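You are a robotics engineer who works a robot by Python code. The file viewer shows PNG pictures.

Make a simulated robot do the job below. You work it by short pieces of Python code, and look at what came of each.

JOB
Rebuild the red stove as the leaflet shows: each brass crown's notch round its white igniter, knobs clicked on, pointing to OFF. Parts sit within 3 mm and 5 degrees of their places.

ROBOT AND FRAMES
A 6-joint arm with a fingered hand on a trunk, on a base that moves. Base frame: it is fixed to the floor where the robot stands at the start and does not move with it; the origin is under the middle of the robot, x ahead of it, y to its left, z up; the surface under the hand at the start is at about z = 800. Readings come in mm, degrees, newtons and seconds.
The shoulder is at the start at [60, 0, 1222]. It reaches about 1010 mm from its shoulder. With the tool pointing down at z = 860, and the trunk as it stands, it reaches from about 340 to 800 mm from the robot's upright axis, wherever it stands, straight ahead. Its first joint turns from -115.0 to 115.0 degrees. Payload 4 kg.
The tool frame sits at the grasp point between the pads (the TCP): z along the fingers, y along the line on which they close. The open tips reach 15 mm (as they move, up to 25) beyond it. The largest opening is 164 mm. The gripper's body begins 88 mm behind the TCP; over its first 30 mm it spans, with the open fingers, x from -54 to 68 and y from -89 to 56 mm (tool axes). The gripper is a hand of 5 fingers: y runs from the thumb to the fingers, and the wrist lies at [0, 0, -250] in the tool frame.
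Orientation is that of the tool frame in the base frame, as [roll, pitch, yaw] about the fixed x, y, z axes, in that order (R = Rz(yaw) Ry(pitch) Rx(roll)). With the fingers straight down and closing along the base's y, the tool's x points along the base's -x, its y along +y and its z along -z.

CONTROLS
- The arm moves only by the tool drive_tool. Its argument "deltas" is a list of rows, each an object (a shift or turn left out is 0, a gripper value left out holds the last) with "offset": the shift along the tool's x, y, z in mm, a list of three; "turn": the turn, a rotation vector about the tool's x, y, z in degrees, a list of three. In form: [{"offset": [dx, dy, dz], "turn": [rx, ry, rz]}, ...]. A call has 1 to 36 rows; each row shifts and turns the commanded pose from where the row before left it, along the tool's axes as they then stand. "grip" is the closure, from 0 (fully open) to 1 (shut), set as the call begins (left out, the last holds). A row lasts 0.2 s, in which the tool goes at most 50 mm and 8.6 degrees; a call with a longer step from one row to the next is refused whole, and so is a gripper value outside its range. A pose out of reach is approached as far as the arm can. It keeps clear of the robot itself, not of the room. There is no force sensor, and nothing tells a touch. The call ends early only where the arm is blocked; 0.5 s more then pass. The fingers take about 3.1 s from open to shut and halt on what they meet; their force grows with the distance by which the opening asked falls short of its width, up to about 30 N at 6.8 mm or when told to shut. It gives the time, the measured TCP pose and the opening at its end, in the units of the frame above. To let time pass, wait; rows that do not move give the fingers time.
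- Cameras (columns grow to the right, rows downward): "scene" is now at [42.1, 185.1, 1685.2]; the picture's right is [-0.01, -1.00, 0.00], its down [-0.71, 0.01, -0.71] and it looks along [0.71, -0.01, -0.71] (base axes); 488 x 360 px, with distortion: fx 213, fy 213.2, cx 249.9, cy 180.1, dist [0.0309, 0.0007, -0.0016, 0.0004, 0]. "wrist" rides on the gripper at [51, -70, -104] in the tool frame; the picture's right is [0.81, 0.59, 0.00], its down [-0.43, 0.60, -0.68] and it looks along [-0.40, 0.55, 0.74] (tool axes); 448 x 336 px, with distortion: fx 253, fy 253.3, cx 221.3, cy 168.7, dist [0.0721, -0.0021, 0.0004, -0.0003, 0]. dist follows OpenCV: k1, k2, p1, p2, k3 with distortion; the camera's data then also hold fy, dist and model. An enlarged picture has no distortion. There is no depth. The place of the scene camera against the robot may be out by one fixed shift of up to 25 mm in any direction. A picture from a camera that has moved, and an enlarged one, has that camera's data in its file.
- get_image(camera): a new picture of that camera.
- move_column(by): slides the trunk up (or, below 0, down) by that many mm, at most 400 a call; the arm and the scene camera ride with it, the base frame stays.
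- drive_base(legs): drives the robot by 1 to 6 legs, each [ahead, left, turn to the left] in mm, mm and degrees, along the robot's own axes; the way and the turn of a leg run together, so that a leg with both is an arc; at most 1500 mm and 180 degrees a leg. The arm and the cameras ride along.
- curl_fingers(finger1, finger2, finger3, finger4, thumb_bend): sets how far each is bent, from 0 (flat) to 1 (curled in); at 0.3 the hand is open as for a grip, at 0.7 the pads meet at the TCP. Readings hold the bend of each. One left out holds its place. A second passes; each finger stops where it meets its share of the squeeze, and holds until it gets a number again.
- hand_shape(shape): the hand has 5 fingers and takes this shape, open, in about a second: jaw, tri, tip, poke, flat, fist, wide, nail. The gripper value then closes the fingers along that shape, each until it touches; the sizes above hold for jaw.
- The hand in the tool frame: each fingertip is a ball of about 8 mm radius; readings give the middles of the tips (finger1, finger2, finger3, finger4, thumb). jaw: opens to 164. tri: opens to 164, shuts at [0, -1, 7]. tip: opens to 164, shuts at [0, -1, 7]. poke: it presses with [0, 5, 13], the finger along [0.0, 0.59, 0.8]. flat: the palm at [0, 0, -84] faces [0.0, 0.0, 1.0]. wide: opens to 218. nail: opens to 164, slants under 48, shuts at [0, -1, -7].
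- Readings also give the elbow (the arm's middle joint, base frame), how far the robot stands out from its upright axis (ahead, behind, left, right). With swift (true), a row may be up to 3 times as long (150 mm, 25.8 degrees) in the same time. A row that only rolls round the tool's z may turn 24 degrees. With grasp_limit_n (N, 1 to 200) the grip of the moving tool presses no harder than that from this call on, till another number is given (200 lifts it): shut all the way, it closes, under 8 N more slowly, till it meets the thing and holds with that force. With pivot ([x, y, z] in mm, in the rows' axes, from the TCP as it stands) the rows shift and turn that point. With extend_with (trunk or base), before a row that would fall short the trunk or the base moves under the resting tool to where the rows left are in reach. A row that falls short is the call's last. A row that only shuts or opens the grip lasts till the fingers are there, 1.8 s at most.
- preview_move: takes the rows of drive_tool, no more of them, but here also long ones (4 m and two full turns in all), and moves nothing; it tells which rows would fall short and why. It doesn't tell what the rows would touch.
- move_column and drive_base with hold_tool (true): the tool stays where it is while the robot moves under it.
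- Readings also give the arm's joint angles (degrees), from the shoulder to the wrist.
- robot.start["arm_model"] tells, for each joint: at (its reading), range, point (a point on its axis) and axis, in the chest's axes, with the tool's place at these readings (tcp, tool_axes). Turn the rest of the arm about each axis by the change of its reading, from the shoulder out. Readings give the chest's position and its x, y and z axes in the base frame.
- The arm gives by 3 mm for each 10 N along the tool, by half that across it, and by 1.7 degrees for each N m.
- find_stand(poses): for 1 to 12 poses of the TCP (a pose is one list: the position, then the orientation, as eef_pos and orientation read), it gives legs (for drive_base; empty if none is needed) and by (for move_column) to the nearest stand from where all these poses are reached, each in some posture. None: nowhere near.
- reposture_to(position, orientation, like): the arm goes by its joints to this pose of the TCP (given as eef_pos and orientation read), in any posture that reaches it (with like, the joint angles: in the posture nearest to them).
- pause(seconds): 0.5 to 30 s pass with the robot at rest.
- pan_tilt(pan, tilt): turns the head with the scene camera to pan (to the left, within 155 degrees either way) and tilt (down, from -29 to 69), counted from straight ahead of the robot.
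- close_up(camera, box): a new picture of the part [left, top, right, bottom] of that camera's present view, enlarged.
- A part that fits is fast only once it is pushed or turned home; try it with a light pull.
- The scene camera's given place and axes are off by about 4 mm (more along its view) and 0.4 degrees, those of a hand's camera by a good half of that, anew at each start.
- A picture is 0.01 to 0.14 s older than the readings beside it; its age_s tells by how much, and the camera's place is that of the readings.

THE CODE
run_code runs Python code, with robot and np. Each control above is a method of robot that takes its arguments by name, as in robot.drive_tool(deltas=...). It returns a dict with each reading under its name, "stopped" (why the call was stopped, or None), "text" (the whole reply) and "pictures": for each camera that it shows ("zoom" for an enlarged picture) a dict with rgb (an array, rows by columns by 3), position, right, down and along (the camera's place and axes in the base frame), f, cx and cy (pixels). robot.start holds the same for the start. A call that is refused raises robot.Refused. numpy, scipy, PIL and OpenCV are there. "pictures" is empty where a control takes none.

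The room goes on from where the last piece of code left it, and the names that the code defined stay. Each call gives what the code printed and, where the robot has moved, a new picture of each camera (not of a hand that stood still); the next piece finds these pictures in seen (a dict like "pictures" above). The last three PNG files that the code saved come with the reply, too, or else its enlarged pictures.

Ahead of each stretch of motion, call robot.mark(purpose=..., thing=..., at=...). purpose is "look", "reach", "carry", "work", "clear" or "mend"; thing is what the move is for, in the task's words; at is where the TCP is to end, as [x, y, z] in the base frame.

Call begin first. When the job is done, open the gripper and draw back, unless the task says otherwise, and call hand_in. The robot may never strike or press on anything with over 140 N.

Request:
begin()

```text
The code runs in /workdir/runs/start0.
clock: 0.0
eef_pos: [550.5, -55.8, 1059.0]
orientation: [-180.0, -0.1, 180.0]
width: 164.1
shape: jaw
bend: [0.3, 0.3, 0.3, 0.3, 0.3]
fingertips: [[84.9, -28.4, 6.8], [52.9, 73.8, 7.2], [-53.0, 72.7, 7.2], [-84.8, -28.2, 6.8], [0.5, -90.5, 6.7]]
joint angles: [6.5, 20.2, 0.0, 109.7, 0.0, 50.1, -96.5]
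elbow: [215.5, -18.7, 1541.4]
trunk travel left (down, up): [-750.0, 240.0]
robot x, y, heading: [-0.3, -3.6, 0.0]
stands out: [649.0, 308.0, 308.0, 308.0]
chest position: [2.3, 0.8, 1222.2]
chest axes: [[1.0, 0.0, -0.0014], [0.0, 1.0, -0.0007], [0.0014, 0.0007, 1.0]]
head pan, tilt: [-0.8, 45.0]
at 0 s; pictures: scene, wrist
```

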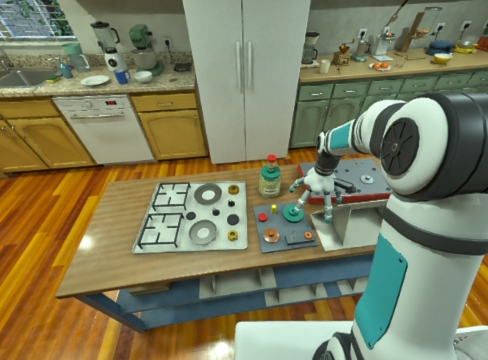

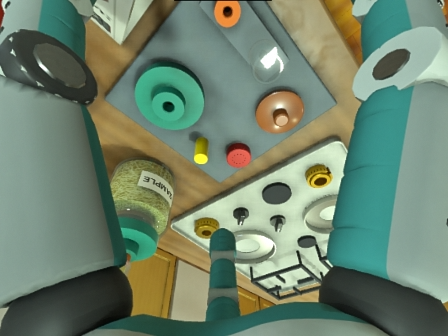

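```python
print(robot.start.keys())
print(robot.start["text"])
print(robot.start["arm_model"])
from PIL import Image
def cu(cam, box, name=None):
    r = robot.close_up(camera=cam, box=box)
    p = r["pictures"]["zoom"]
    if name: Image.fromarray(p["rgb"]).save(name)
    return p
p1=cu("scene",[120,160,260,265],"a.png")
p2=cu("scene",[240,140,400,260],"b.png")
print(p1["rgb"].shape, {k:v for k,v in p1.items() if k!='rgb'})
print({k:v for k,v in robot.start["pictures"]["scene"].items() if k!='rgb'})
print({k:v for k,v in robot.start["pictures"]["wrist"].items() if k!='rgb'})
```

```text
dict_keys(['stopped', 'text', 'clock', 'eef_pos', 'orientation', 'width', 'shape', 'bend', 'fingertips', 'joint angles', 'elbow', 'trunk travel left (down, up)', 'robot x, y, heading', 'stands out', 'chest position', 'chest axes', 'head pan, tilt', 'pictures', 'arm_model'])
clock: 0.0
eef_pos: [550.5, -55.8, 1059.0]
orientation: [-180.0, -0.1, 180.0]
width: 164.1
shape: jaw
bend: [0.3, 0.3, 0.3, 0.3, 0.3]
fingertips: [[84.9, -28.4, 6.8], [52.9, 73.8, 7.2], [-53.0, 72.7, 7.2], [-84.8, -28.2, 6.8], [0.5, -90.5, 6.7]]
joint angles: [6.5, 20.2, 0.0, 109.7, 0.0, 50.1, -96.5]
elbow: [215.5, -18.7, 1541.4]
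trunk travel left (down, up): [-750.0, 240.0]
robot x, y, heading: [-0.3, -3.6, 0.0]
stands out: [649.0, 308.0, 308.0, 308.0]
chest position: [2.3, 0.8, 1222.2]
chest axes: [[1.0, 0.0, -0.0014], [0.0, 1.0, -0.0007], [0.0014, 0.0007, 1.0]]
head pan, tilt: [-0.8, 45.0]
{'at': [6.5, 20.15, 0.0, 109.69, 0.0, 50.13, -96.5], 'range': [[-112.0, 112.0], [-18.0, 155.0], [0.0, 0.0], [2.0, 147.0], [-164.0, 164.0], [-81.0, 81.0], [-172.0, 172.0]], 'point': [[58.5, -0.7, -99.6], [58.3, -0.8, 0.4], [94.4, -5.0, 99.8], [215.0, -18.9, 318.3], [338.5, -32.9, 265.5], [548.5, -56.7, 89.7], [548.6, -56.7, 19.7]], 'axis': [[0.0014, 0.0007, -1.0], [0.1132, 0.9936, 0.0008], [0.0, 0.0, 0.0], [0.1132, 0.9936, 0.0008], [0.7637, -0.0865, -0.6398], [0.1132, 0.9936, 0.0008], [0.0018, 0.0006, -1.0]], 'slides': [False, False, False, False, False, False, False], 'tcp': [548.9, -56.6, -160.3], 'tool_axes': [[-1.0, -0.0001, -0.0018], [-0.0001, 1.0, 0.0006], [0.0018, 0.0006, -1.0]]}
(360, 488, 3) {'position': array([  42.1,  185.1, 1685.2]), 'right': array([-1.460e-02, -9.999e-01,  7.000e-04]), 'down': array([-0.7085,  0.0099, -0.7056]), 'along': array([ 0.7055, -0.0108, -0.7086]), 'f': 732.2, 'cx': 447.4, 'cy': 68.8, 'age_s': 0.094}
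{'position': array([  42.1,  185.1, 1685.2]), 'right': array([-1.460e-02, -9.999e-01,  7.000e-04]), 'down': array([-0.7085,  0.0099, -0.7056]), 'along': array([ 0.7055, -0.0108, -0.7086]), 'f': 213.0, 'cx': 249.9, 'cy': 180.1, 'fy': 213.2, 'dist': array([ 0.0309,  0.0007, -0.0016,  0.0004,  0.    ]), 'model': 'radial', 'age_s': 0.094}
{'position': array([ 499.5, -125.5, 1162.9]), 'right': array([-0.8087,  0.5883,  0.    ]), 'down': array([0.4335, 0.5959, 0.676 ]), 'along': array([ 0.3977,  0.5466, -0.737 ]), 'f': 253.0, 'cx': 221.3, 'cy': 168.7, 'fy': 253.3, 'dist': array([ 0.0721, -0.0021,  0.0004, -0.0003,  0.    ]), 'model': 'radial', 'age_s': 0.094}
at 0 s; pictures: a.png, b.png
```

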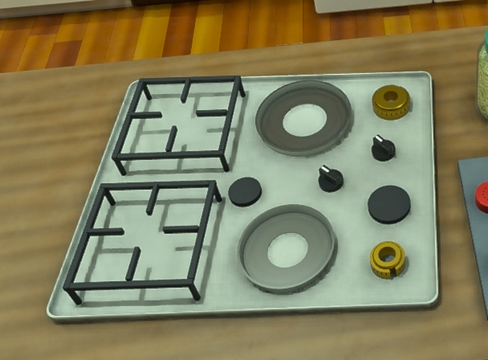

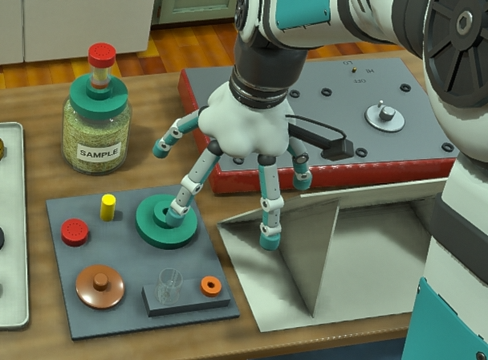

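```python
p1=cu("scene",[295,150,395,225],"a.png")
p2=cu("scene",[300,190,400,265],"b.png")
p3=cu("wrist",[40,0,200,120],"c.png")
```

```text
at 0 s; pictures: a.png, b.png, c.png
```

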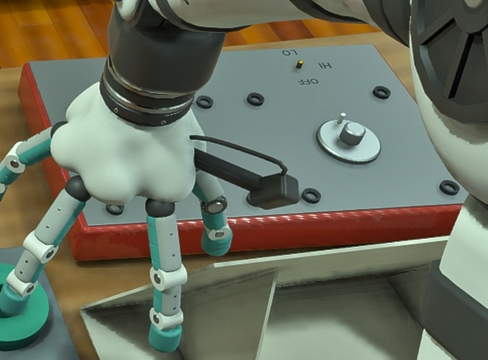

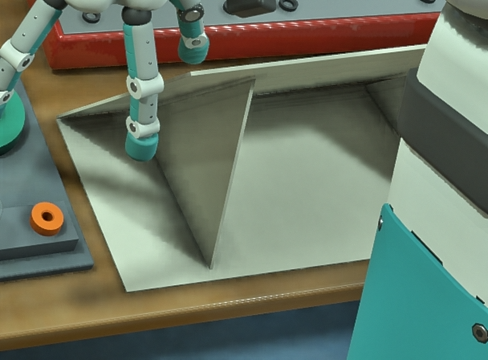

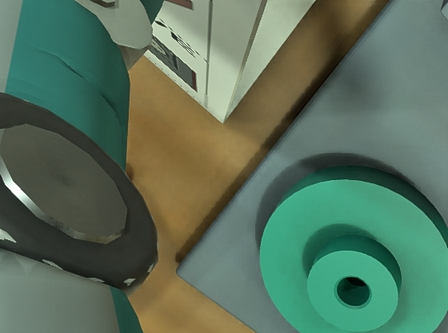

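```python
import cv2
from scipy.spatial.transform import Rotation as Rot
np.set_printoptions(precision=1, suppress=True, linewidth=160)
def ray(p,u,v):
    if 'dist' in p and p['dist'] is not None:
        K=np.array([[p['f'],0,p['cx']],[0,p.get('fy',p['f']),p['cy']],[0,0,1.]])
        x,y=cv2.undistortPoints(np.array([[[u,v]]],float),K,np.array(p['dist'],float))[0,0]
    else:
        x=(u-p['cx'])/p['f']; y=(v-p['cy'])/p.get('fy',p['f'])
    d=np.array(p['along'])+x*np.array(p['right'])+y*np.array(p['down'])
    return np.array(p['position'],float), d/np.linalg.norm(d)
def bp(p,u,v,z):
    o,d=ray(p,u,v); return o+d*(z-o[2])/d[2]
def proj(p,X):
    X=np.atleast_2d(np.array(X,float))-np.array(p['position'])
    c=np.stack([X@np.array(p['right']),X@np.array(p['down']),X@np.array(p['along'])],1)
    K=np.array([[p['f'],0,p['cx']],[0,p.get('fy',p['f']),p['cy']],[0,0,1.]])
    d=np.array(p['dist'],float) if p.get('dist') is not None else np.zeros(5)
    return cv2.projectPoints(c,np.zeros(3),np.zeros(3),K,d)[0][:,0]
def tri(obs):
    A=np.zeros((3,3));b=np.zeros(3);rs=[]
    for p,u,v in obs:
        o,d=ray(p,u,v);M=np.eye(3)-np.outer(d,d);A+=M;b+=M@o;rs.append((o,M))
    X=np.linalg.solve(A,b)
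    return X,[round(float(np.linalg.norm(M@(X-o))),2) for o,M in rs]
S0=robot.start["pictures"]["scene"]; W0=robot.start["pictures"]["wrist"]
for n,(u,v,z) in dict(tab_nl=(56,297,800),tab_fl=(110,181,800),tab_n=(370,252,800),tab_f=(290,164,800),tray_nl=(133,253,800),tray_nr=(247,249,800),tray_fr=(245,181,800),tray_fl=(158,183,800),
  fridge_l=(212,164,0),fridge_r=(287,157,0),cab_l=(0,174,0),cab_r=(400,143,0),jar=(269,192,800),stove_nl=(311,201,800),stove_fl=(300,163,850),stove_fr=(372,159,850),stand_nl=(326,250,800),stand_l=(311,214,800)).items():
    print(n,bp(S0,u,v,z))
Image.fromarray(S0['rgb']).resize((1464,1080),Image.LANCZOS).save('a.png')
```

```text
tab_nl [319.8 900.7 800. ]
tab_fl [926.2 977.8 800. ]
tab_n [ 474.4 -344.1  800. ]
tab_f [1063.5  -84.3  800. ]
tray_nl [484.1 685.  800. ]
tray_nr [493.2 190.8 800. ]
tray_fr [916.4 200.3 800. ]
tray_fl [906.8 700.6 800. ]
fridge_l [1999.6  612.2    0. ]
fridge_r [2120.  -309.9    0. ]
cab_l [1846.1 2909.6    0. ]
cab_r [ 2381.1 -1836.      0. ]
jar [828.7  66.9 800. ]
stove_nl [ 761.6 -151.7  800. ]
stove_fl [1013.9 -130.3  850. ]
stove_fr [1042.8 -570.5  850. ]
stand_nl [ 484.7 -156.8  800. ]
stand_l [ 677.5 -133.4  800. ]
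at 0 s; pictures: a.png
```

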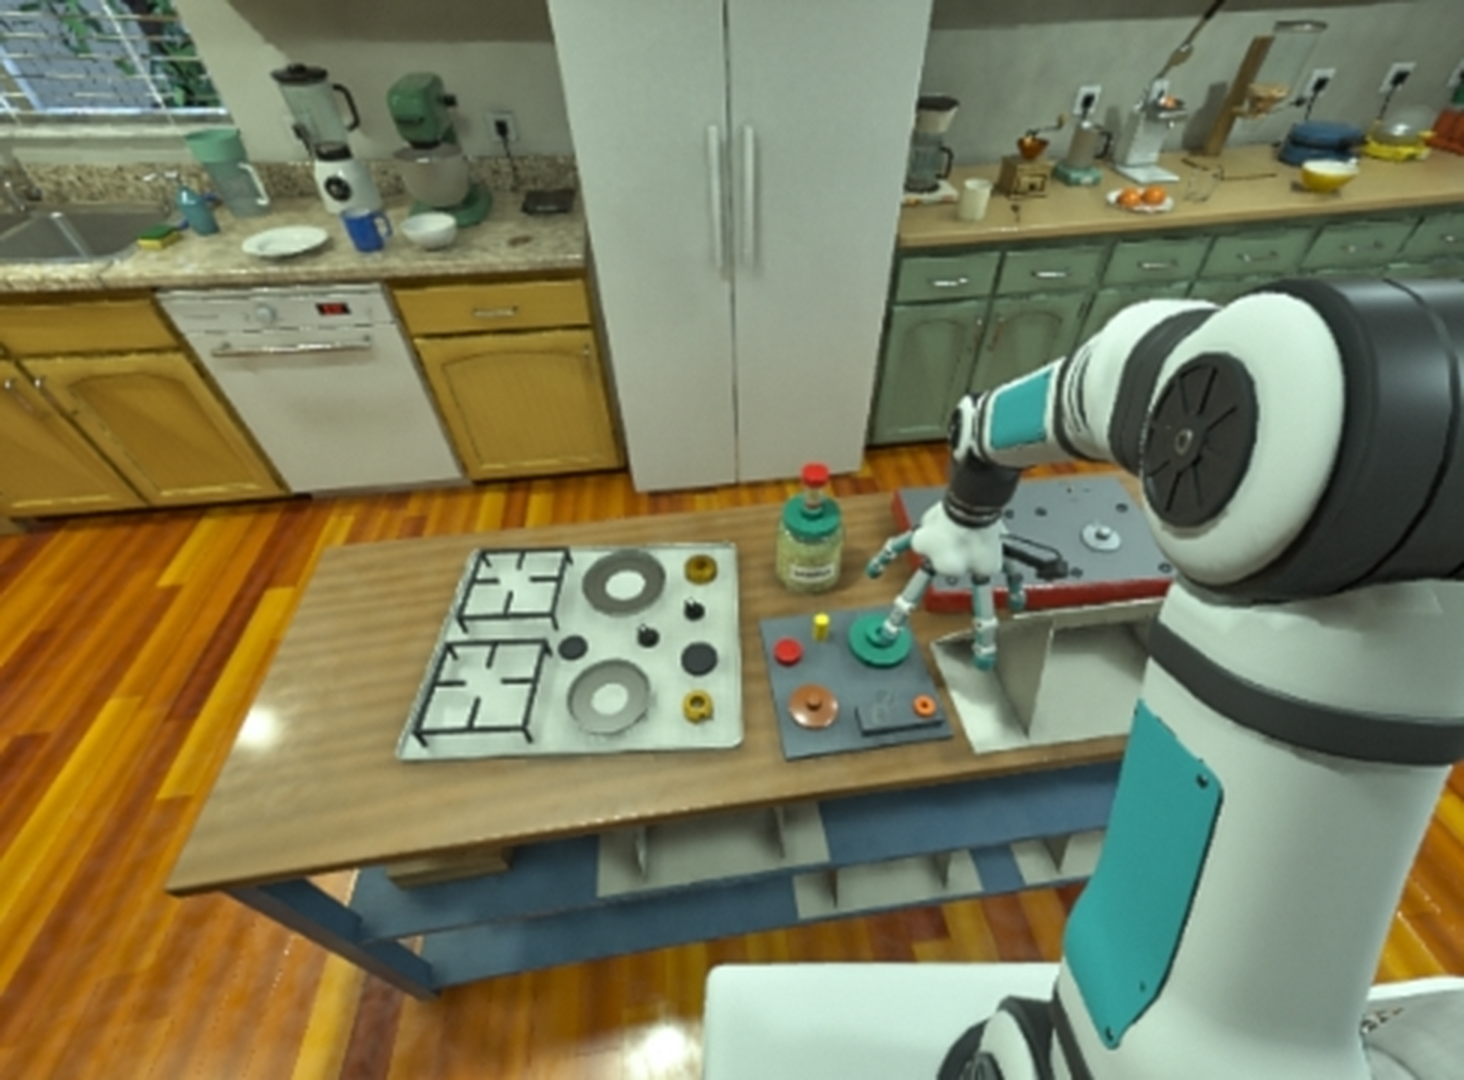

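```python
robot.mark(purpose="look", thing="the way round the island to the stove's front", at=[550,-56,1059])
r=robot.pan_tilt(pan=62,tilt=48)
print(r['text'])
```

```text
clock: 1.7
eef_pos: [550.6, -56.0, 1059.1]
orientation: [-179.9, -0.1, 180.0]
width: 164.1
shape: jaw
bend: [0.3, 0.3, 0.3, 0.3, 0.3]
fingertips: [[84.9, -28.4, 6.8], [52.9, 73.8, 7.2], [-53.0, 72.7, 7.2], [-84.8, -28.2, 6.8], [0.5, -90.5, 6.7]]
joint angles: [6.5, 20.2, 0.0, 109.6, -0.1, 50.2, -96.5]
elbow: [215.5, -18.7, 1541.4]
trunk travel left (down, up): [-750.0, 240.0]
robot x, y, heading: [-0.3, -3.6, 0.0]
stands out: [649.0, 308.0, 318.0, 308.0]
chest position: [2.3, 0.9, 1222.2]
chest axes: [[1.0, 0.0, -0.0014], [0.0, 1.0, -0.0007], [0.0014, 0.0007, 1.0]]
head pan, tilt: [62.0, 48.1]
at 2 s; pictures: scene, wrist
```

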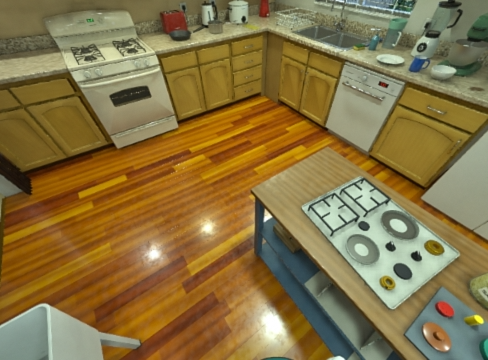

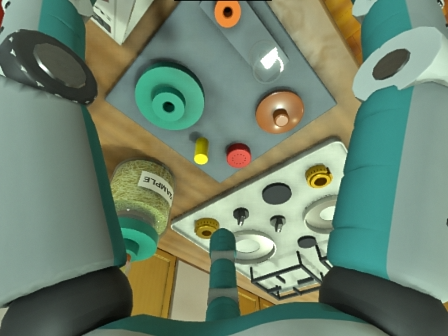

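```python
S1=seen['scene']
print({k:v for k,v in S1.items() if k!='rgb'})
n=np.array([np.cos(np.radians(7.4)),np.sin(np.radians(7.4))]); t=np.array([-n[1],n[0]])
for nm,(u,v,z) in dict(tab_nl=(251,190,800),tab_fl=(327,147,800),leg=(258,254,0),stove_l=(117,149,0),stove_r=(178,128,0),corner=(263,95,0),dw_l=(326,130,0),dw_r=(368,155,0),fr=(422,198,0),chairleg=(139,345,0),chair_top=(45,305,800),chair_top2=(45,305,450),cab=(30,193,0)).items():
    X=bp(S1,u,v,z);print(nm,X,'u,v',round(X[:2]@n),round(X[:2]@t))
Image.fromarray(S1['rgb']).resize((1464,1080),Image.LANCZOS).save('a.png')
p2=cu("scene",[0,260,140,360],"b.png")
```

```text
{'position': array([ -12.5,  271.6, 1680. ]), 'right': array([ 0.9, -0.5, -0. ]), 'down': array([-0.4, -0.7, -0.7]), 'along': array([ 0.3,  0.6, -0.7]), 'f': 213.0, 'cx': 249.9, 'cy': 180.1, 'fy': 213.2, 'dist': array([ 0.,  0., -0.,  0.,  0.]), 'model': 'radial', 'age_s': 0.122}
tab_nl [329.  903.1 800. ] u,v 443 853
tab_fl [925.5 986.9 800. ] u,v 1045 860
leg [375.  864.8   0. ] u,v 483 809
stove_l [-482.5 2793.2    0. ] u,v -119 2832
stove_r [ 279.6 2886.9    0. ] u,v 649 2827
corner [1755.6 3145.6    0. ] u,v 2146 2893
dw_l [2004.6 1914.2    0. ] u,v 2234 1640
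dw_r [2094.9 1299.     0. ] u,v 2245 1018
fr [2048.4  613.9   -0. ] u,v 2110 345
chairleg [-552.8  716.5    0. ] u,v -456 782
chair_top [-566.7  783.3  800. ] u,v -461 850
chair_top2 [-787.1  986.8  450. ] u,v -653 1080
cab [-1283.3  2457.9     0. ] u,v -956 2603
at 2 s; pictures: a.png, b.png
```

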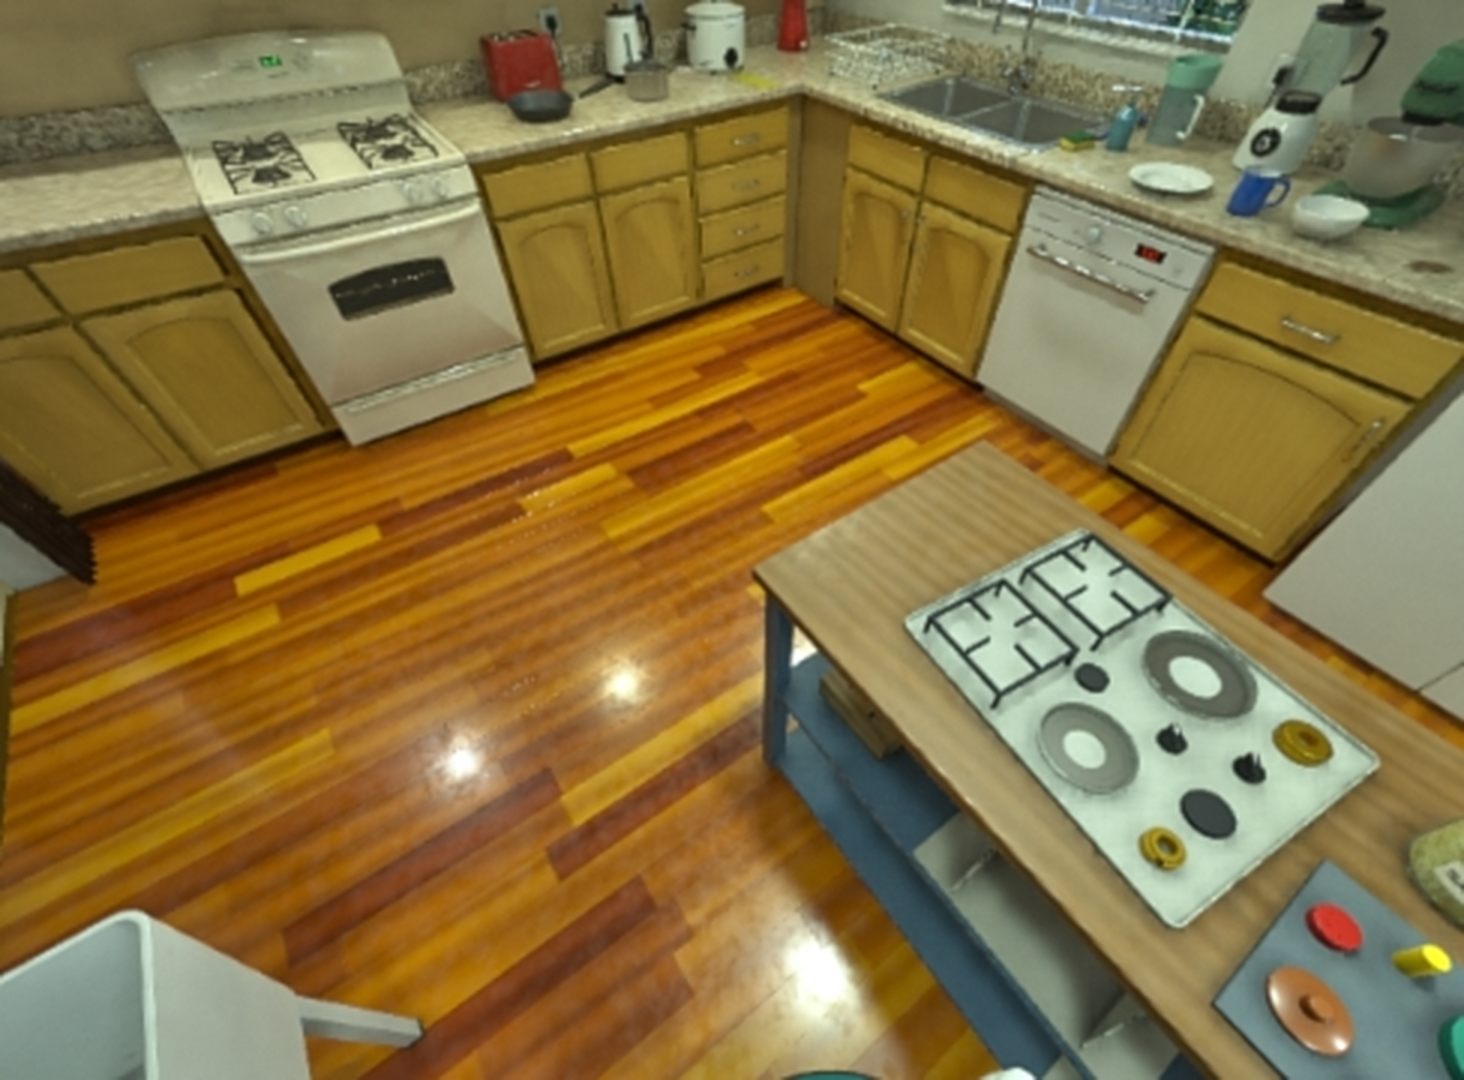

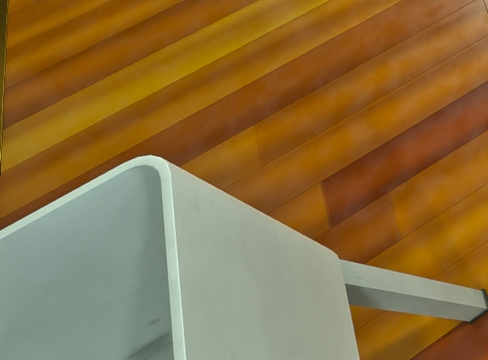

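```python
for nm,(u,v,z) in dict(a=(49,306,800),b=(50,359,800),c=(98,332,450),d=(102,359,450)).items():
    X=bp(S1,u,v,z);print(nm,X,'u,v',round(X[:2]@n),round(X[:2]@t))
P1a=cu("scene",[360,225,460,300],"a.png")
P1b=cu("scene",[295,170,395,245],"b.png")
P1c=cu("wrist",[180,150,350,280],"c.png")
```

```text
a [-554.4  772.8  800. ] u,v -450 838
b [-537.2  602.4  800. ] u,v -455 667
c [-566.1  738.9  450. ] u,v -466 806
d [-553.9  625.1  450. ] u,v -469 691
at 2 s; pictures: a.png, b.png, c.png
```

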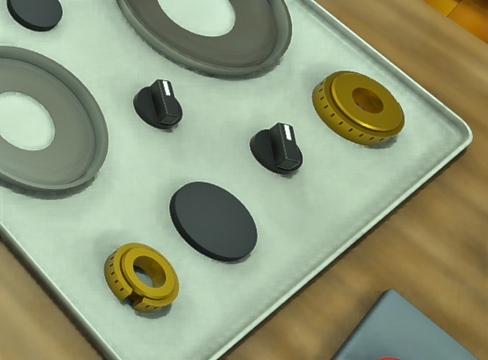

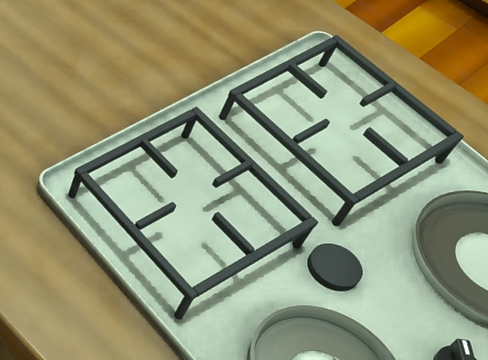

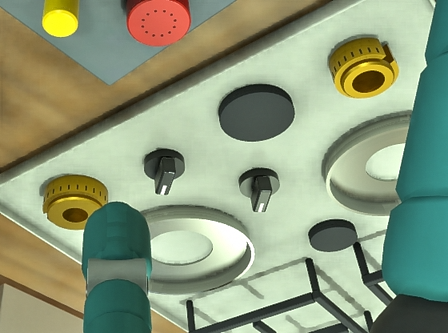

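```python
robot.mark(purpose="reach", thing="the stove's front side of the island", at=[830,1000,1059])
r=robot.drive_base(legs=[[-50,860,7.4],[0,1162,-90],[0,1162,-90]])
print(r['text'])
x,y,h=r['robot x, y, heading'];print('u,v',np.array([x,y])@n,np.array([x,y])@t)
```

```text
clock: 18.0
eef_pos: [767.6, 992.7, 1060.4]
orientation: [-179.8, -0.2, 3.9]
width: 164.1
shape: jaw
bend: [0.3, 0.3, 0.3, 0.3, 0.3]
fingertips: [[84.9, -28.4, 6.8], [52.9, 73.8, 7.2], [-53.0, 72.7, 7.2], [-84.8, -28.2, 6.8], [0.5, -90.5, 6.7]]
joint angles: [6.6, 20.2, 0.0, 109.6, 0.0, 50.2, -96.6]
elbow: [1106.3, 979.1, 1540.8]
trunk travel left (down, up): [-750.0, 240.0]
robot x, y, heading: [1323.2, 978.9, -176.0]
stands out: [649.0, 310.0, 319.0, 308.0]
chest position: [1318.8, 974.2, 1222.1]
chest axes: [[-0.9976, -0.0691, -0.0013], [0.0691, -0.9976, -0.0015], [-0.0012, -0.0016, 1.0]]
head pan, tilt: [62.0, 48.1]
cut short: leg 2, 3
u,v 1438.2572915550813 800.324567465376
at 18 s; pictures: scene, wrist
```

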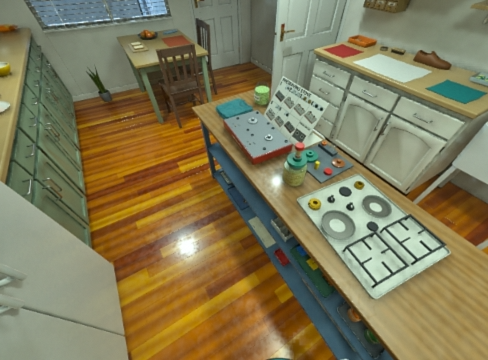

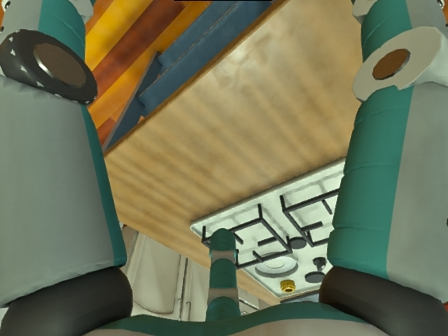

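```python
print({k:v for k,v in r.items() if k not in('pictures','text')})
S2=seen['scene']
for nm,(u,v,z) in dict(tab_far1=(192,107,800),tab_far2=(392,359,800),tray_fl=(376,298,800),tray_fr=(297,199,800),tray_nr=(358,174,800),tray_nl=(451,252,800),fridge=(113,263,0),cab=(92,245,0),cab2=(76,103,0)).items():
    X=bp(S2,u,v,z);print(nm,X,'u,v',round(X[:2]@n),round(X[:2]@t))
Image.fromarray(S2['rgb']).resize((1464,1080),Image.LANCZOS).save('a.png')
P2a=cu("scene",[255,75,340,145],"b.png")
P2b=cu("scene",[215,100,300,170],"c.png")
```

```text
{'stopped': None, 'clock': 18.0, 'eef_pos': [767.6, 992.7, 1060.4], 'orientation': [-179.8, -0.2, 3.9], 'width': 164.1, 'shape': 'jaw', 'bend': [0.3, 0.3, 0.3, 0.3, 0.3], 'fingertips': [[84.9, -28.4, 6.8], [52.9, 73.8, 7.2], [-53.0, 72.7, 7.2], [-84.8, -28.2, 6.8], [0.5, -90.5, 6.7]], 'joint angles': [6.6, 20.2, 0.0, 109.6, 0.0, 50.2, -96.6], 'elbow': [1106.3, 979.1, 1540.8], 'trunk travel left (down, up)': [-750.0, 240.0], 'robot x, y, heading': [1323.2, 978.9, -176.0], 'stands out': [649.0, 310.0, 319.0, 308.0], 'chest position': [1318.8, 974.2, 1222.1], 'chest axes': [[-0.9976, -0.0691, -0.0013], [0.0691, -0.9976, -0.0015], [-0.0012, -0.0016, 1.0]], 'head pan, tilt': [62.0, 48.1], 'cut short': 'leg 2, 3'}
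tab_far1 [1135.2 -908.8  800. ] u,v 1009 -1047
tab_far2 [933.1 847.6 800. ] u,v 1035 720
tray_fl [846.7 703.5 800. ] u,v 930 589
tray_fr [864.5 203.4 800. ] u,v 883 90
tray_nr [457.3 193.  800. ] u,v 478 132
tray_nl [432.8 694.4 800. ] u,v 519 633
fridge [2063.3 -311.3    0. ] u,v 2006 -574
cab [2214.9 -541.8    0. ] u,v 2127 -823
cab2 [ 2505.5 -3157.6    -0. ] u,v 2078 -3454
at 18 s; pictures: a.png, b.png, c.png
```

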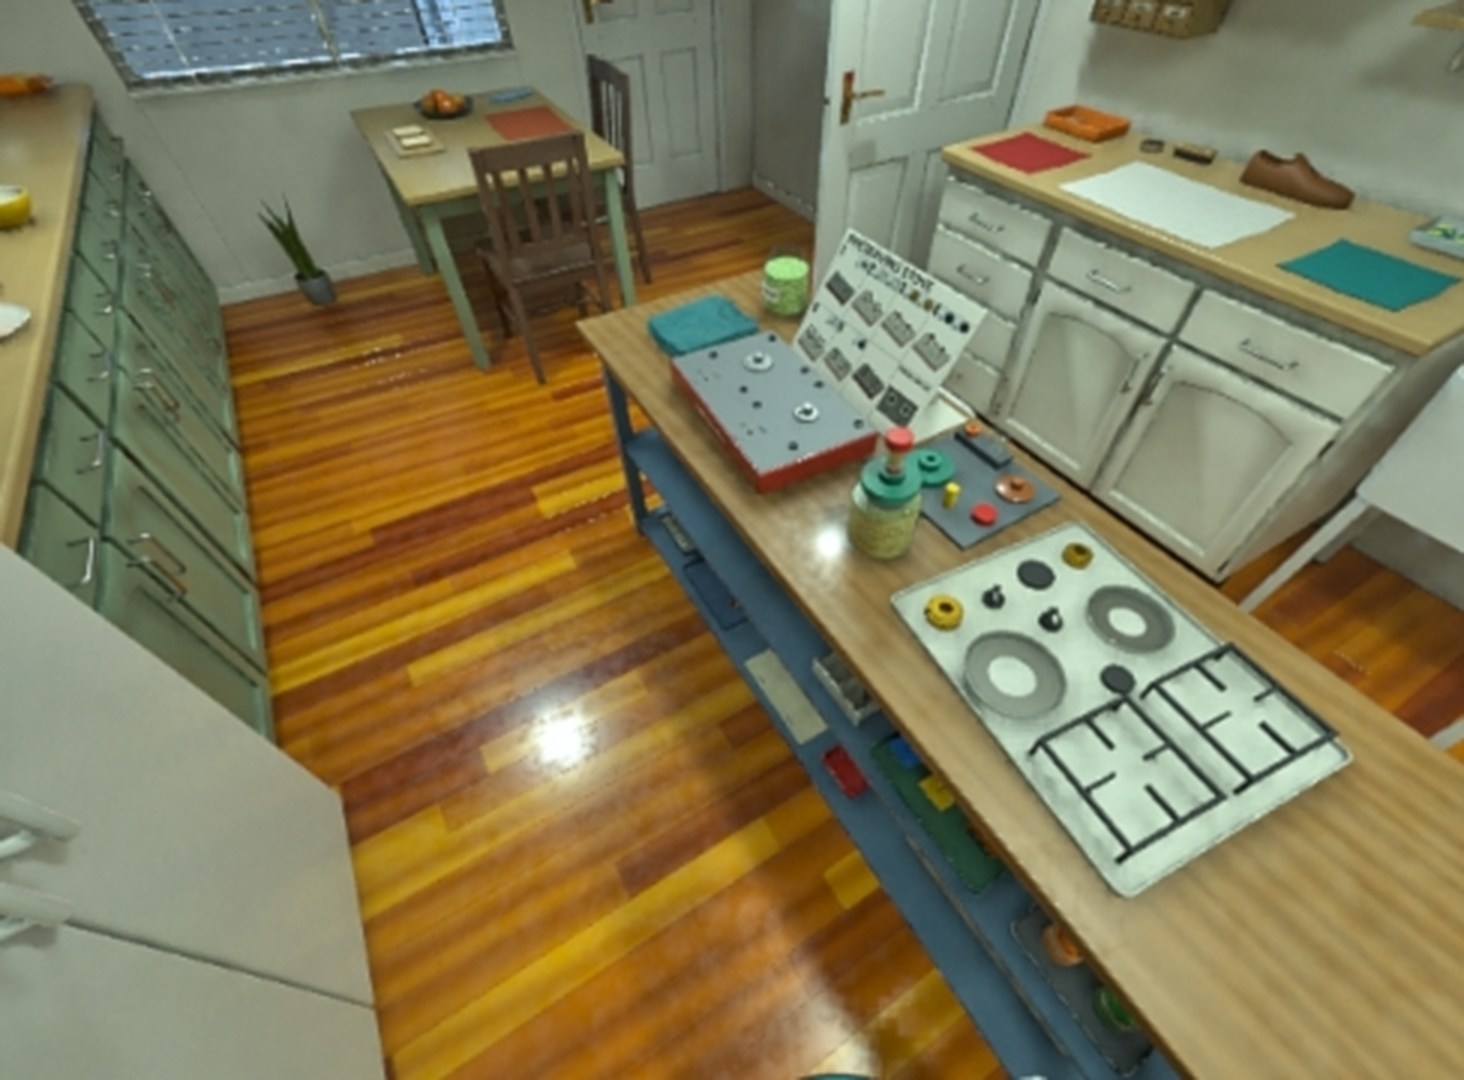

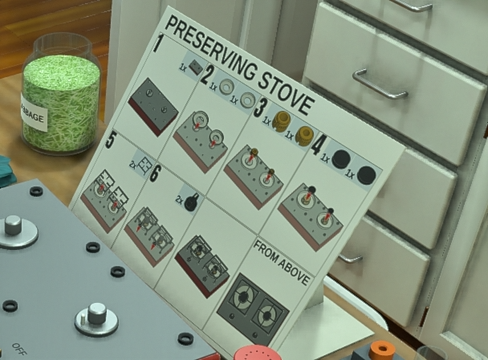

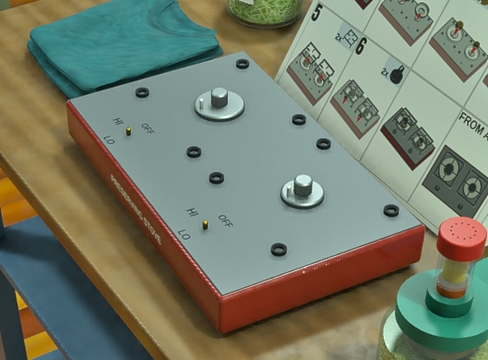

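```python
a=np.radians(6.6);n=np.array([np.cos(a),np.sin(a)]); t=np.array([-n[1],n[0]])
def show(nm,X): print(nm,X,'u,v',round(X[:2]@n),round(X[:2]@t))
for nm,(u,v,z) in dict(bowlL=(1014/3,675/3,810),bowlS=(1130/3,620/3,810),crownL=(944/3,610/3,820),crownS=(1077/3,553/3,820),capL=(1036/3,574/3,810),capS=(1117/3,678/3,810),k1=(993/3,597/3,810),k2=(1050/3,619/3,810),g1=(1130/3,772/3,835),g2=(1240/3,712/3,835),jar=(882/3,530/3,800)).items():
    show(nm,bp(S2,u,v,z))
for nm,(u,v,z) in dict(bL=(219,104,865),bS=(303,193,865),sL=(128,134,860),sS=(205,228,860),c1=(220,297,860),c1b=(220,333,800),c2=(68,101,860),c3=(243,53,860),c4=(423,226,860)).items():
    show(nm,bp(P2b,u,v,z))
# jar top height: on the vertical through jar
for z in (950,980,1000,1020,1040,1060): print(z,bp(S2,899/3,436/3,z),bp(S0,815/3,470/3,z))
print(bp(S0,809/3,572/3,800))
for z in (950,1000,1050,1100): print('leaf',z,bp(P2a,166,7,z),bp(P2a,405,147,z))
```

```text
bowlL [779.4 411.5 810. ] u,v 822 319
bowlS [542.3 405.7 810. ] u,v 585 341
crownL [810.8 272.6 820. ] u,v 837 178
crownS [526.3 265.  820. ] u,v 553 203
capL [614.8 268.5 810. ] u,v 642 196
capS [641.5 477.6 810. ] u,v 692 401
k1 [713.8 278.7 810. ] u,v 741 195
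k2 [658.1 352.3 810. ] u,v 694 274
g1 [752.7 596.7 835. ] u,v 816 506
g2 [547.5 592.7 835. ] u,v 612 526
jar [795.5  63.6 800. ] u,v 798 -28
bL [ 816.4 -451.   865. ] u,v 759 -542
bS [ 803.5 -235.1  865. ] u,v 771 -326
sL [ 948.8 -443.1  860. ] u,v 892 -549
sS [ 936.  -228.2  860. ] u,v 904 -334
c1 [ 969.7 -112.1  860. ] u,v 950 -223
c1b [ 967.  -116.5  800. ] u,v 947 -227
c2 [ 994.1 -546.8  860. ] u,v 925 -657
c3 [ 728.9 -561.2  860. ] u,v 660 -641
c4 [ 700.6 -127.2  860. ] u,v 681 -207
950 [741.3 -10.5 950. ] [952.8  52.4 950. ]
980 [766.4  19.  980. ] [915.7  57.8 980. ]
1000 [ 783.2   38.6 1000. ] [ 890.9   61.4 1000. ]
1020 [ 799.9   58.2 1020. ] [ 866.1   65.  1020. ]
1040 [ 816.6   77.8 1040. ] [ 841.4   68.6 1040. ]
1060 [ 833.4   97.4 1060. ] [ 816.6   72.2 1060. ]
[838.6  62.4 800. ]
leaf 950 [ 395.7 -800.9  950. ] [ 326.6 -301.2  950. ]
leaf 1000 [ 461.2 -697.7 1000. ] [ 396.9 -232.2 1000. ]
leaf 1050 [ 526.8 -594.5 1050. ] [ 467.2 -163.2 1050. ]
leaf 1100 [ 592.3 -491.3 1100. ] [ 537.4  -94.3 1100. ]
at 18 s; pictures: none, as the robot has not moved
```

```python
for z in (200,250,300,350,400,450): print(z,bp(S0,235,322,z),bp(S0,330,321,z))
show('legfoot',bp(S2,640/3,537/3,0))
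for z in (80,120,160,200): 
    show('shelf %d'%z,bp(S2,642/3,522/3,z));show('shelf',bp(S2,1020/3,1075/3,z))
for z in (400,450,500): 
    show('shelf2 %d'%z,bp(S2,625/3,450/3,z));show('shelf',bp(S2,1075/3,1060/3,z))
P=cu("scene",[185,100,265,200],"a.png")
P=cu("scene",[290,270,410,360],"b.png")
P2c=cu("scene",[295,170,395,245],"c.png")
```

```text
200 [345.7 267.4 200. ] [ 345.4 -290.8  200. ]
250 [335.4 264.7 250. ] [ 335.2 -274.8  250. ]
300 [325.2 261.9 300. ] [ 325.  -258.8  300. ]
350 [315.  259.1 350. ] [ 314.7 -242.8  350. ]
400 [304.8 256.3 400. ] [ 304.5 -226.8  400. ]
450 [294.6 253.6 450. ] [ 294.3 -210.7  450. ]
legfoot [1089.4 -840.2   -0. ] u,v 986 -960
shelf 80 [1074.5 -830.6   80. ] u,v 972 -949
shelf [856.5 848.3  80. ] u,v 948 744
shelf 120 [1081.4 -792.2  120. ] u,v 983 -911
shelf [868.9 844.7 120. ] u,v 960 739
shelf 160 [1088.4 -753.8  160. ] u,v 995 -874
shelf [881.3 841.1 160. ] u,v 972 734
shelf 200 [1095.3 -715.4  200. ] u,v 1006 -837
shelf [893.6 837.6 200. ] u,v 984 729
shelf2 400 [1084.8 -835.9  400. ] u,v 982 -955
shelf [866.9 838.9 400. ] u,v 958 734
shelf2 450 [1095.3 -775.7  450. ] u,v 999 -896
shelf [885.9 833.7 450. ] u,v 976 726
shelf2 500 [1105.7 -715.4  500. ] u,v 1016 -838
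shelf [904.9 828.5 500. ] u,v 994 719
at 18 s; pictures: a.png, b.png, c.png
```

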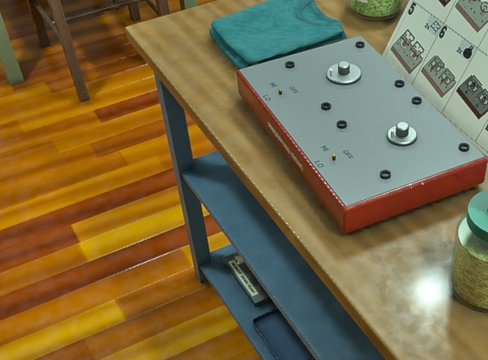

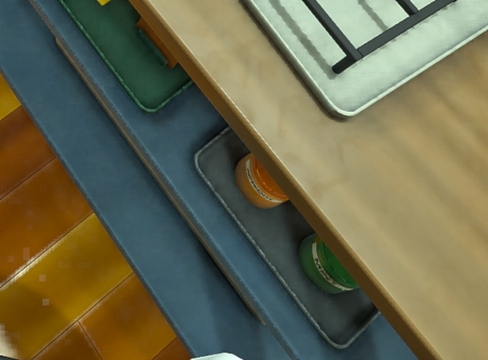

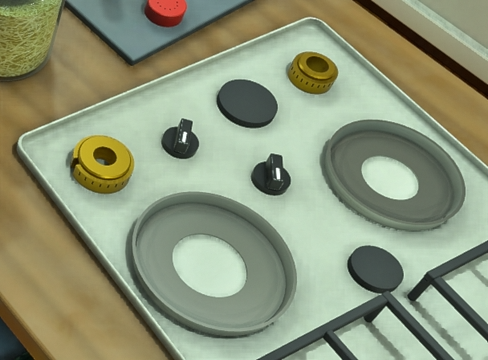

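```python
a=np.radians(7.1);n=np.array([np.cos(a),np.sin(a)]); t=np.array([-n[1],n[0]])
def leg_to(r,u,v,hd):
    x,y,h=r['robot x, y, heading']
    d=u*n+v*t-np.array([x,y]); dh=(hd-h+180)%360-180
    hm=np.radians(h+dh/2)
    return [float(d@[np.cos(hm),np.sin(hm)]),float(d@[-np.sin(hm),np.cos(hm)]),float(dh)]
L=leg_to(r,1338,180,-172.9);print(L)
robot.mark(purpose="reach", thing="drip bowls on the tray", at=[750,335,1060])
r=robot.drive_base(legs=[L])
print(r['text'])
r=robot.pan_tilt(pan=12,tilt=52)
x,y,h=r['robot x, y, heading'];print('u,v',np.array([x,y])@n,np.array([x,y])@t)
```

```text
[79.02921208012107, 630.2125395055544, 3.0999999999999943]
clock: 21.9
eef_pos: [750.6, 307.4, 1059.2]
orientation: [-180.0, 0.0, 8.0]
width: 164.1
shape: jaw
bend: [0.3, 0.3, 0.3, 0.3, 0.3]
fingertips: [[84.9, -28.4, 6.8], [52.9, 73.8, 7.2], [-53.0, 72.7, 7.2], [-84.8, -28.2, 6.8], [0.5, -90.5, 6.7]]
joint angles: [6.5, 20.2, 0.0, 109.6, -0.1, 50.2, -96.5]
elbow: [1089.2, 316.8, 1539.4]
trunk travel left (down, up): [-750.0, 240.0]
robot x, y, heading: [1305.4, 330.5, -172.0]
stands out: [649.0, 325.0, 318.0, 308.0]
chest position: [1303.9, 328.6, 1221.5]
chest axes: [[-0.9906, -0.1365, -0.0014], [0.1365, -0.9906, -0.0009], [-0.0013, -0.0011, 1.0]]
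head pan, tilt: [62.0, 48.1]
u,v 1336.2280396307758 166.51710454032624
at 24 s; pictures: scene, wrist
```

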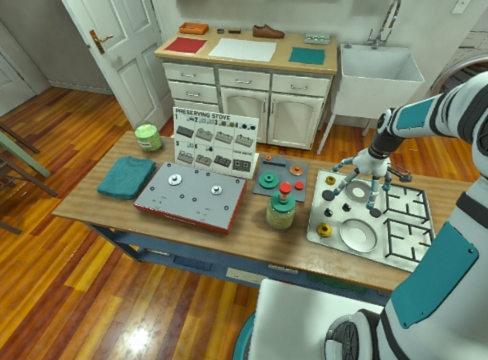

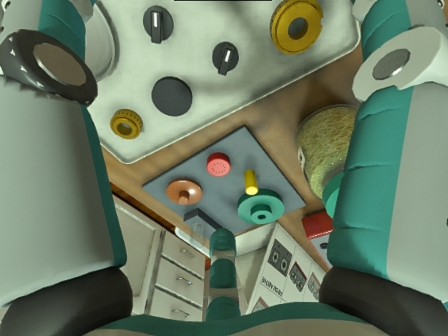

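```python
S3=seen['scene'];W3=seen['wrist'];R3=r
def mosaic(cam,boxes,cols,name,scale=1):
    ps=[robot.close_up(camera=cam,box=b)["pictures"]["zoom"] for b in boxes]
    ims=[p['rgb'] for p in ps]
    h=max(i.shape[0] for i in ims);w=max(i.shape[1] for i in ims)
    rows=(len(ims)+cols-1)//cols
    M=np.zeros((rows*h,cols*w,3),np.uint8)
    for k,i in enumerate(ims): M[(k//cols)*h:(k//cols)*h+i.shape[0],(k%cols)*w:(k%cols)*w+i.shape[1]]=i
    im=Image.fromarray(M)
    if scale!=1: im=im.resize((int(im.width*scale),int(im.height*scale)),Image.LANCZOS)
    im.save(name);return ps
ps=mosaic('scene',[[168,104,218,141],[214,108,264,145],[168,138,218,175],[210,143,260,180]],2,'a.png',1.5)
p=cu('scene',[165,100,270,182]);Image.fromarray(p['rgb']).resize((1220,900),Image.LANCZOS).save('b.png')
```

```text
at 24 s; pictures: a.png, b.png
```

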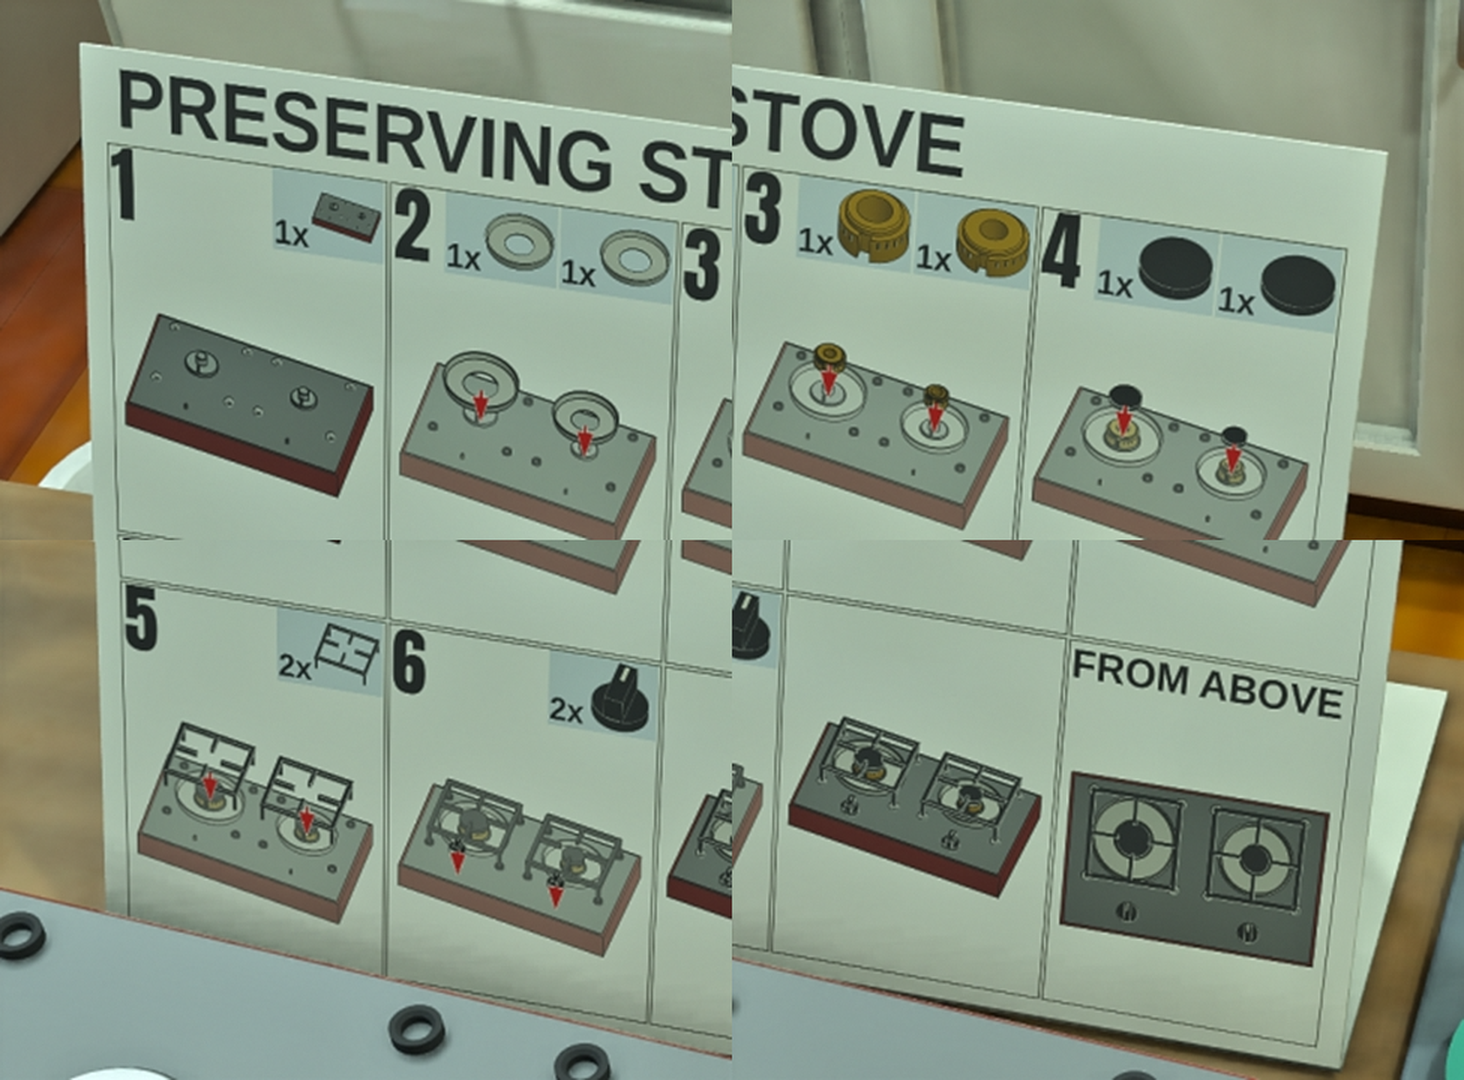

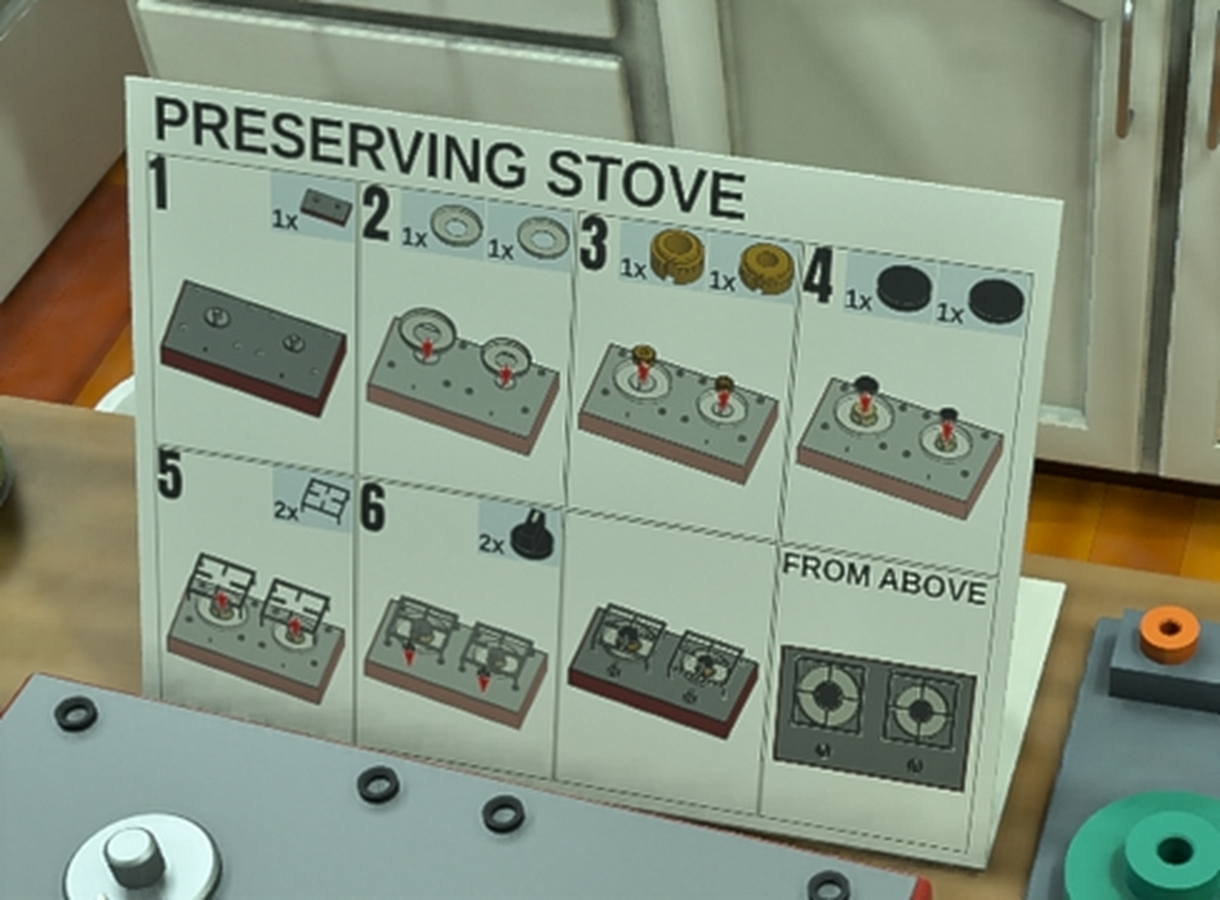

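```python
A3=mosaic('scene',[[135,160,205,212],[190,168,260,220],[305,168,375,220],[305,208,385,267]],2,'a.png',1.5)
B3=mosaic('wrist',[[90,95,165,151],[260,0,335,56],[120,0,195,56],[190,30,265,86]],2,'b.png',1.5)
C3=mosaic('scene',[[160,168,190,190],[202,178,232,200],[150,186,180,208],[192,198,222,220]],2,'c.png',1.2)
```

```text
at 24 s; pictures: a.png, b.png, c.png
```

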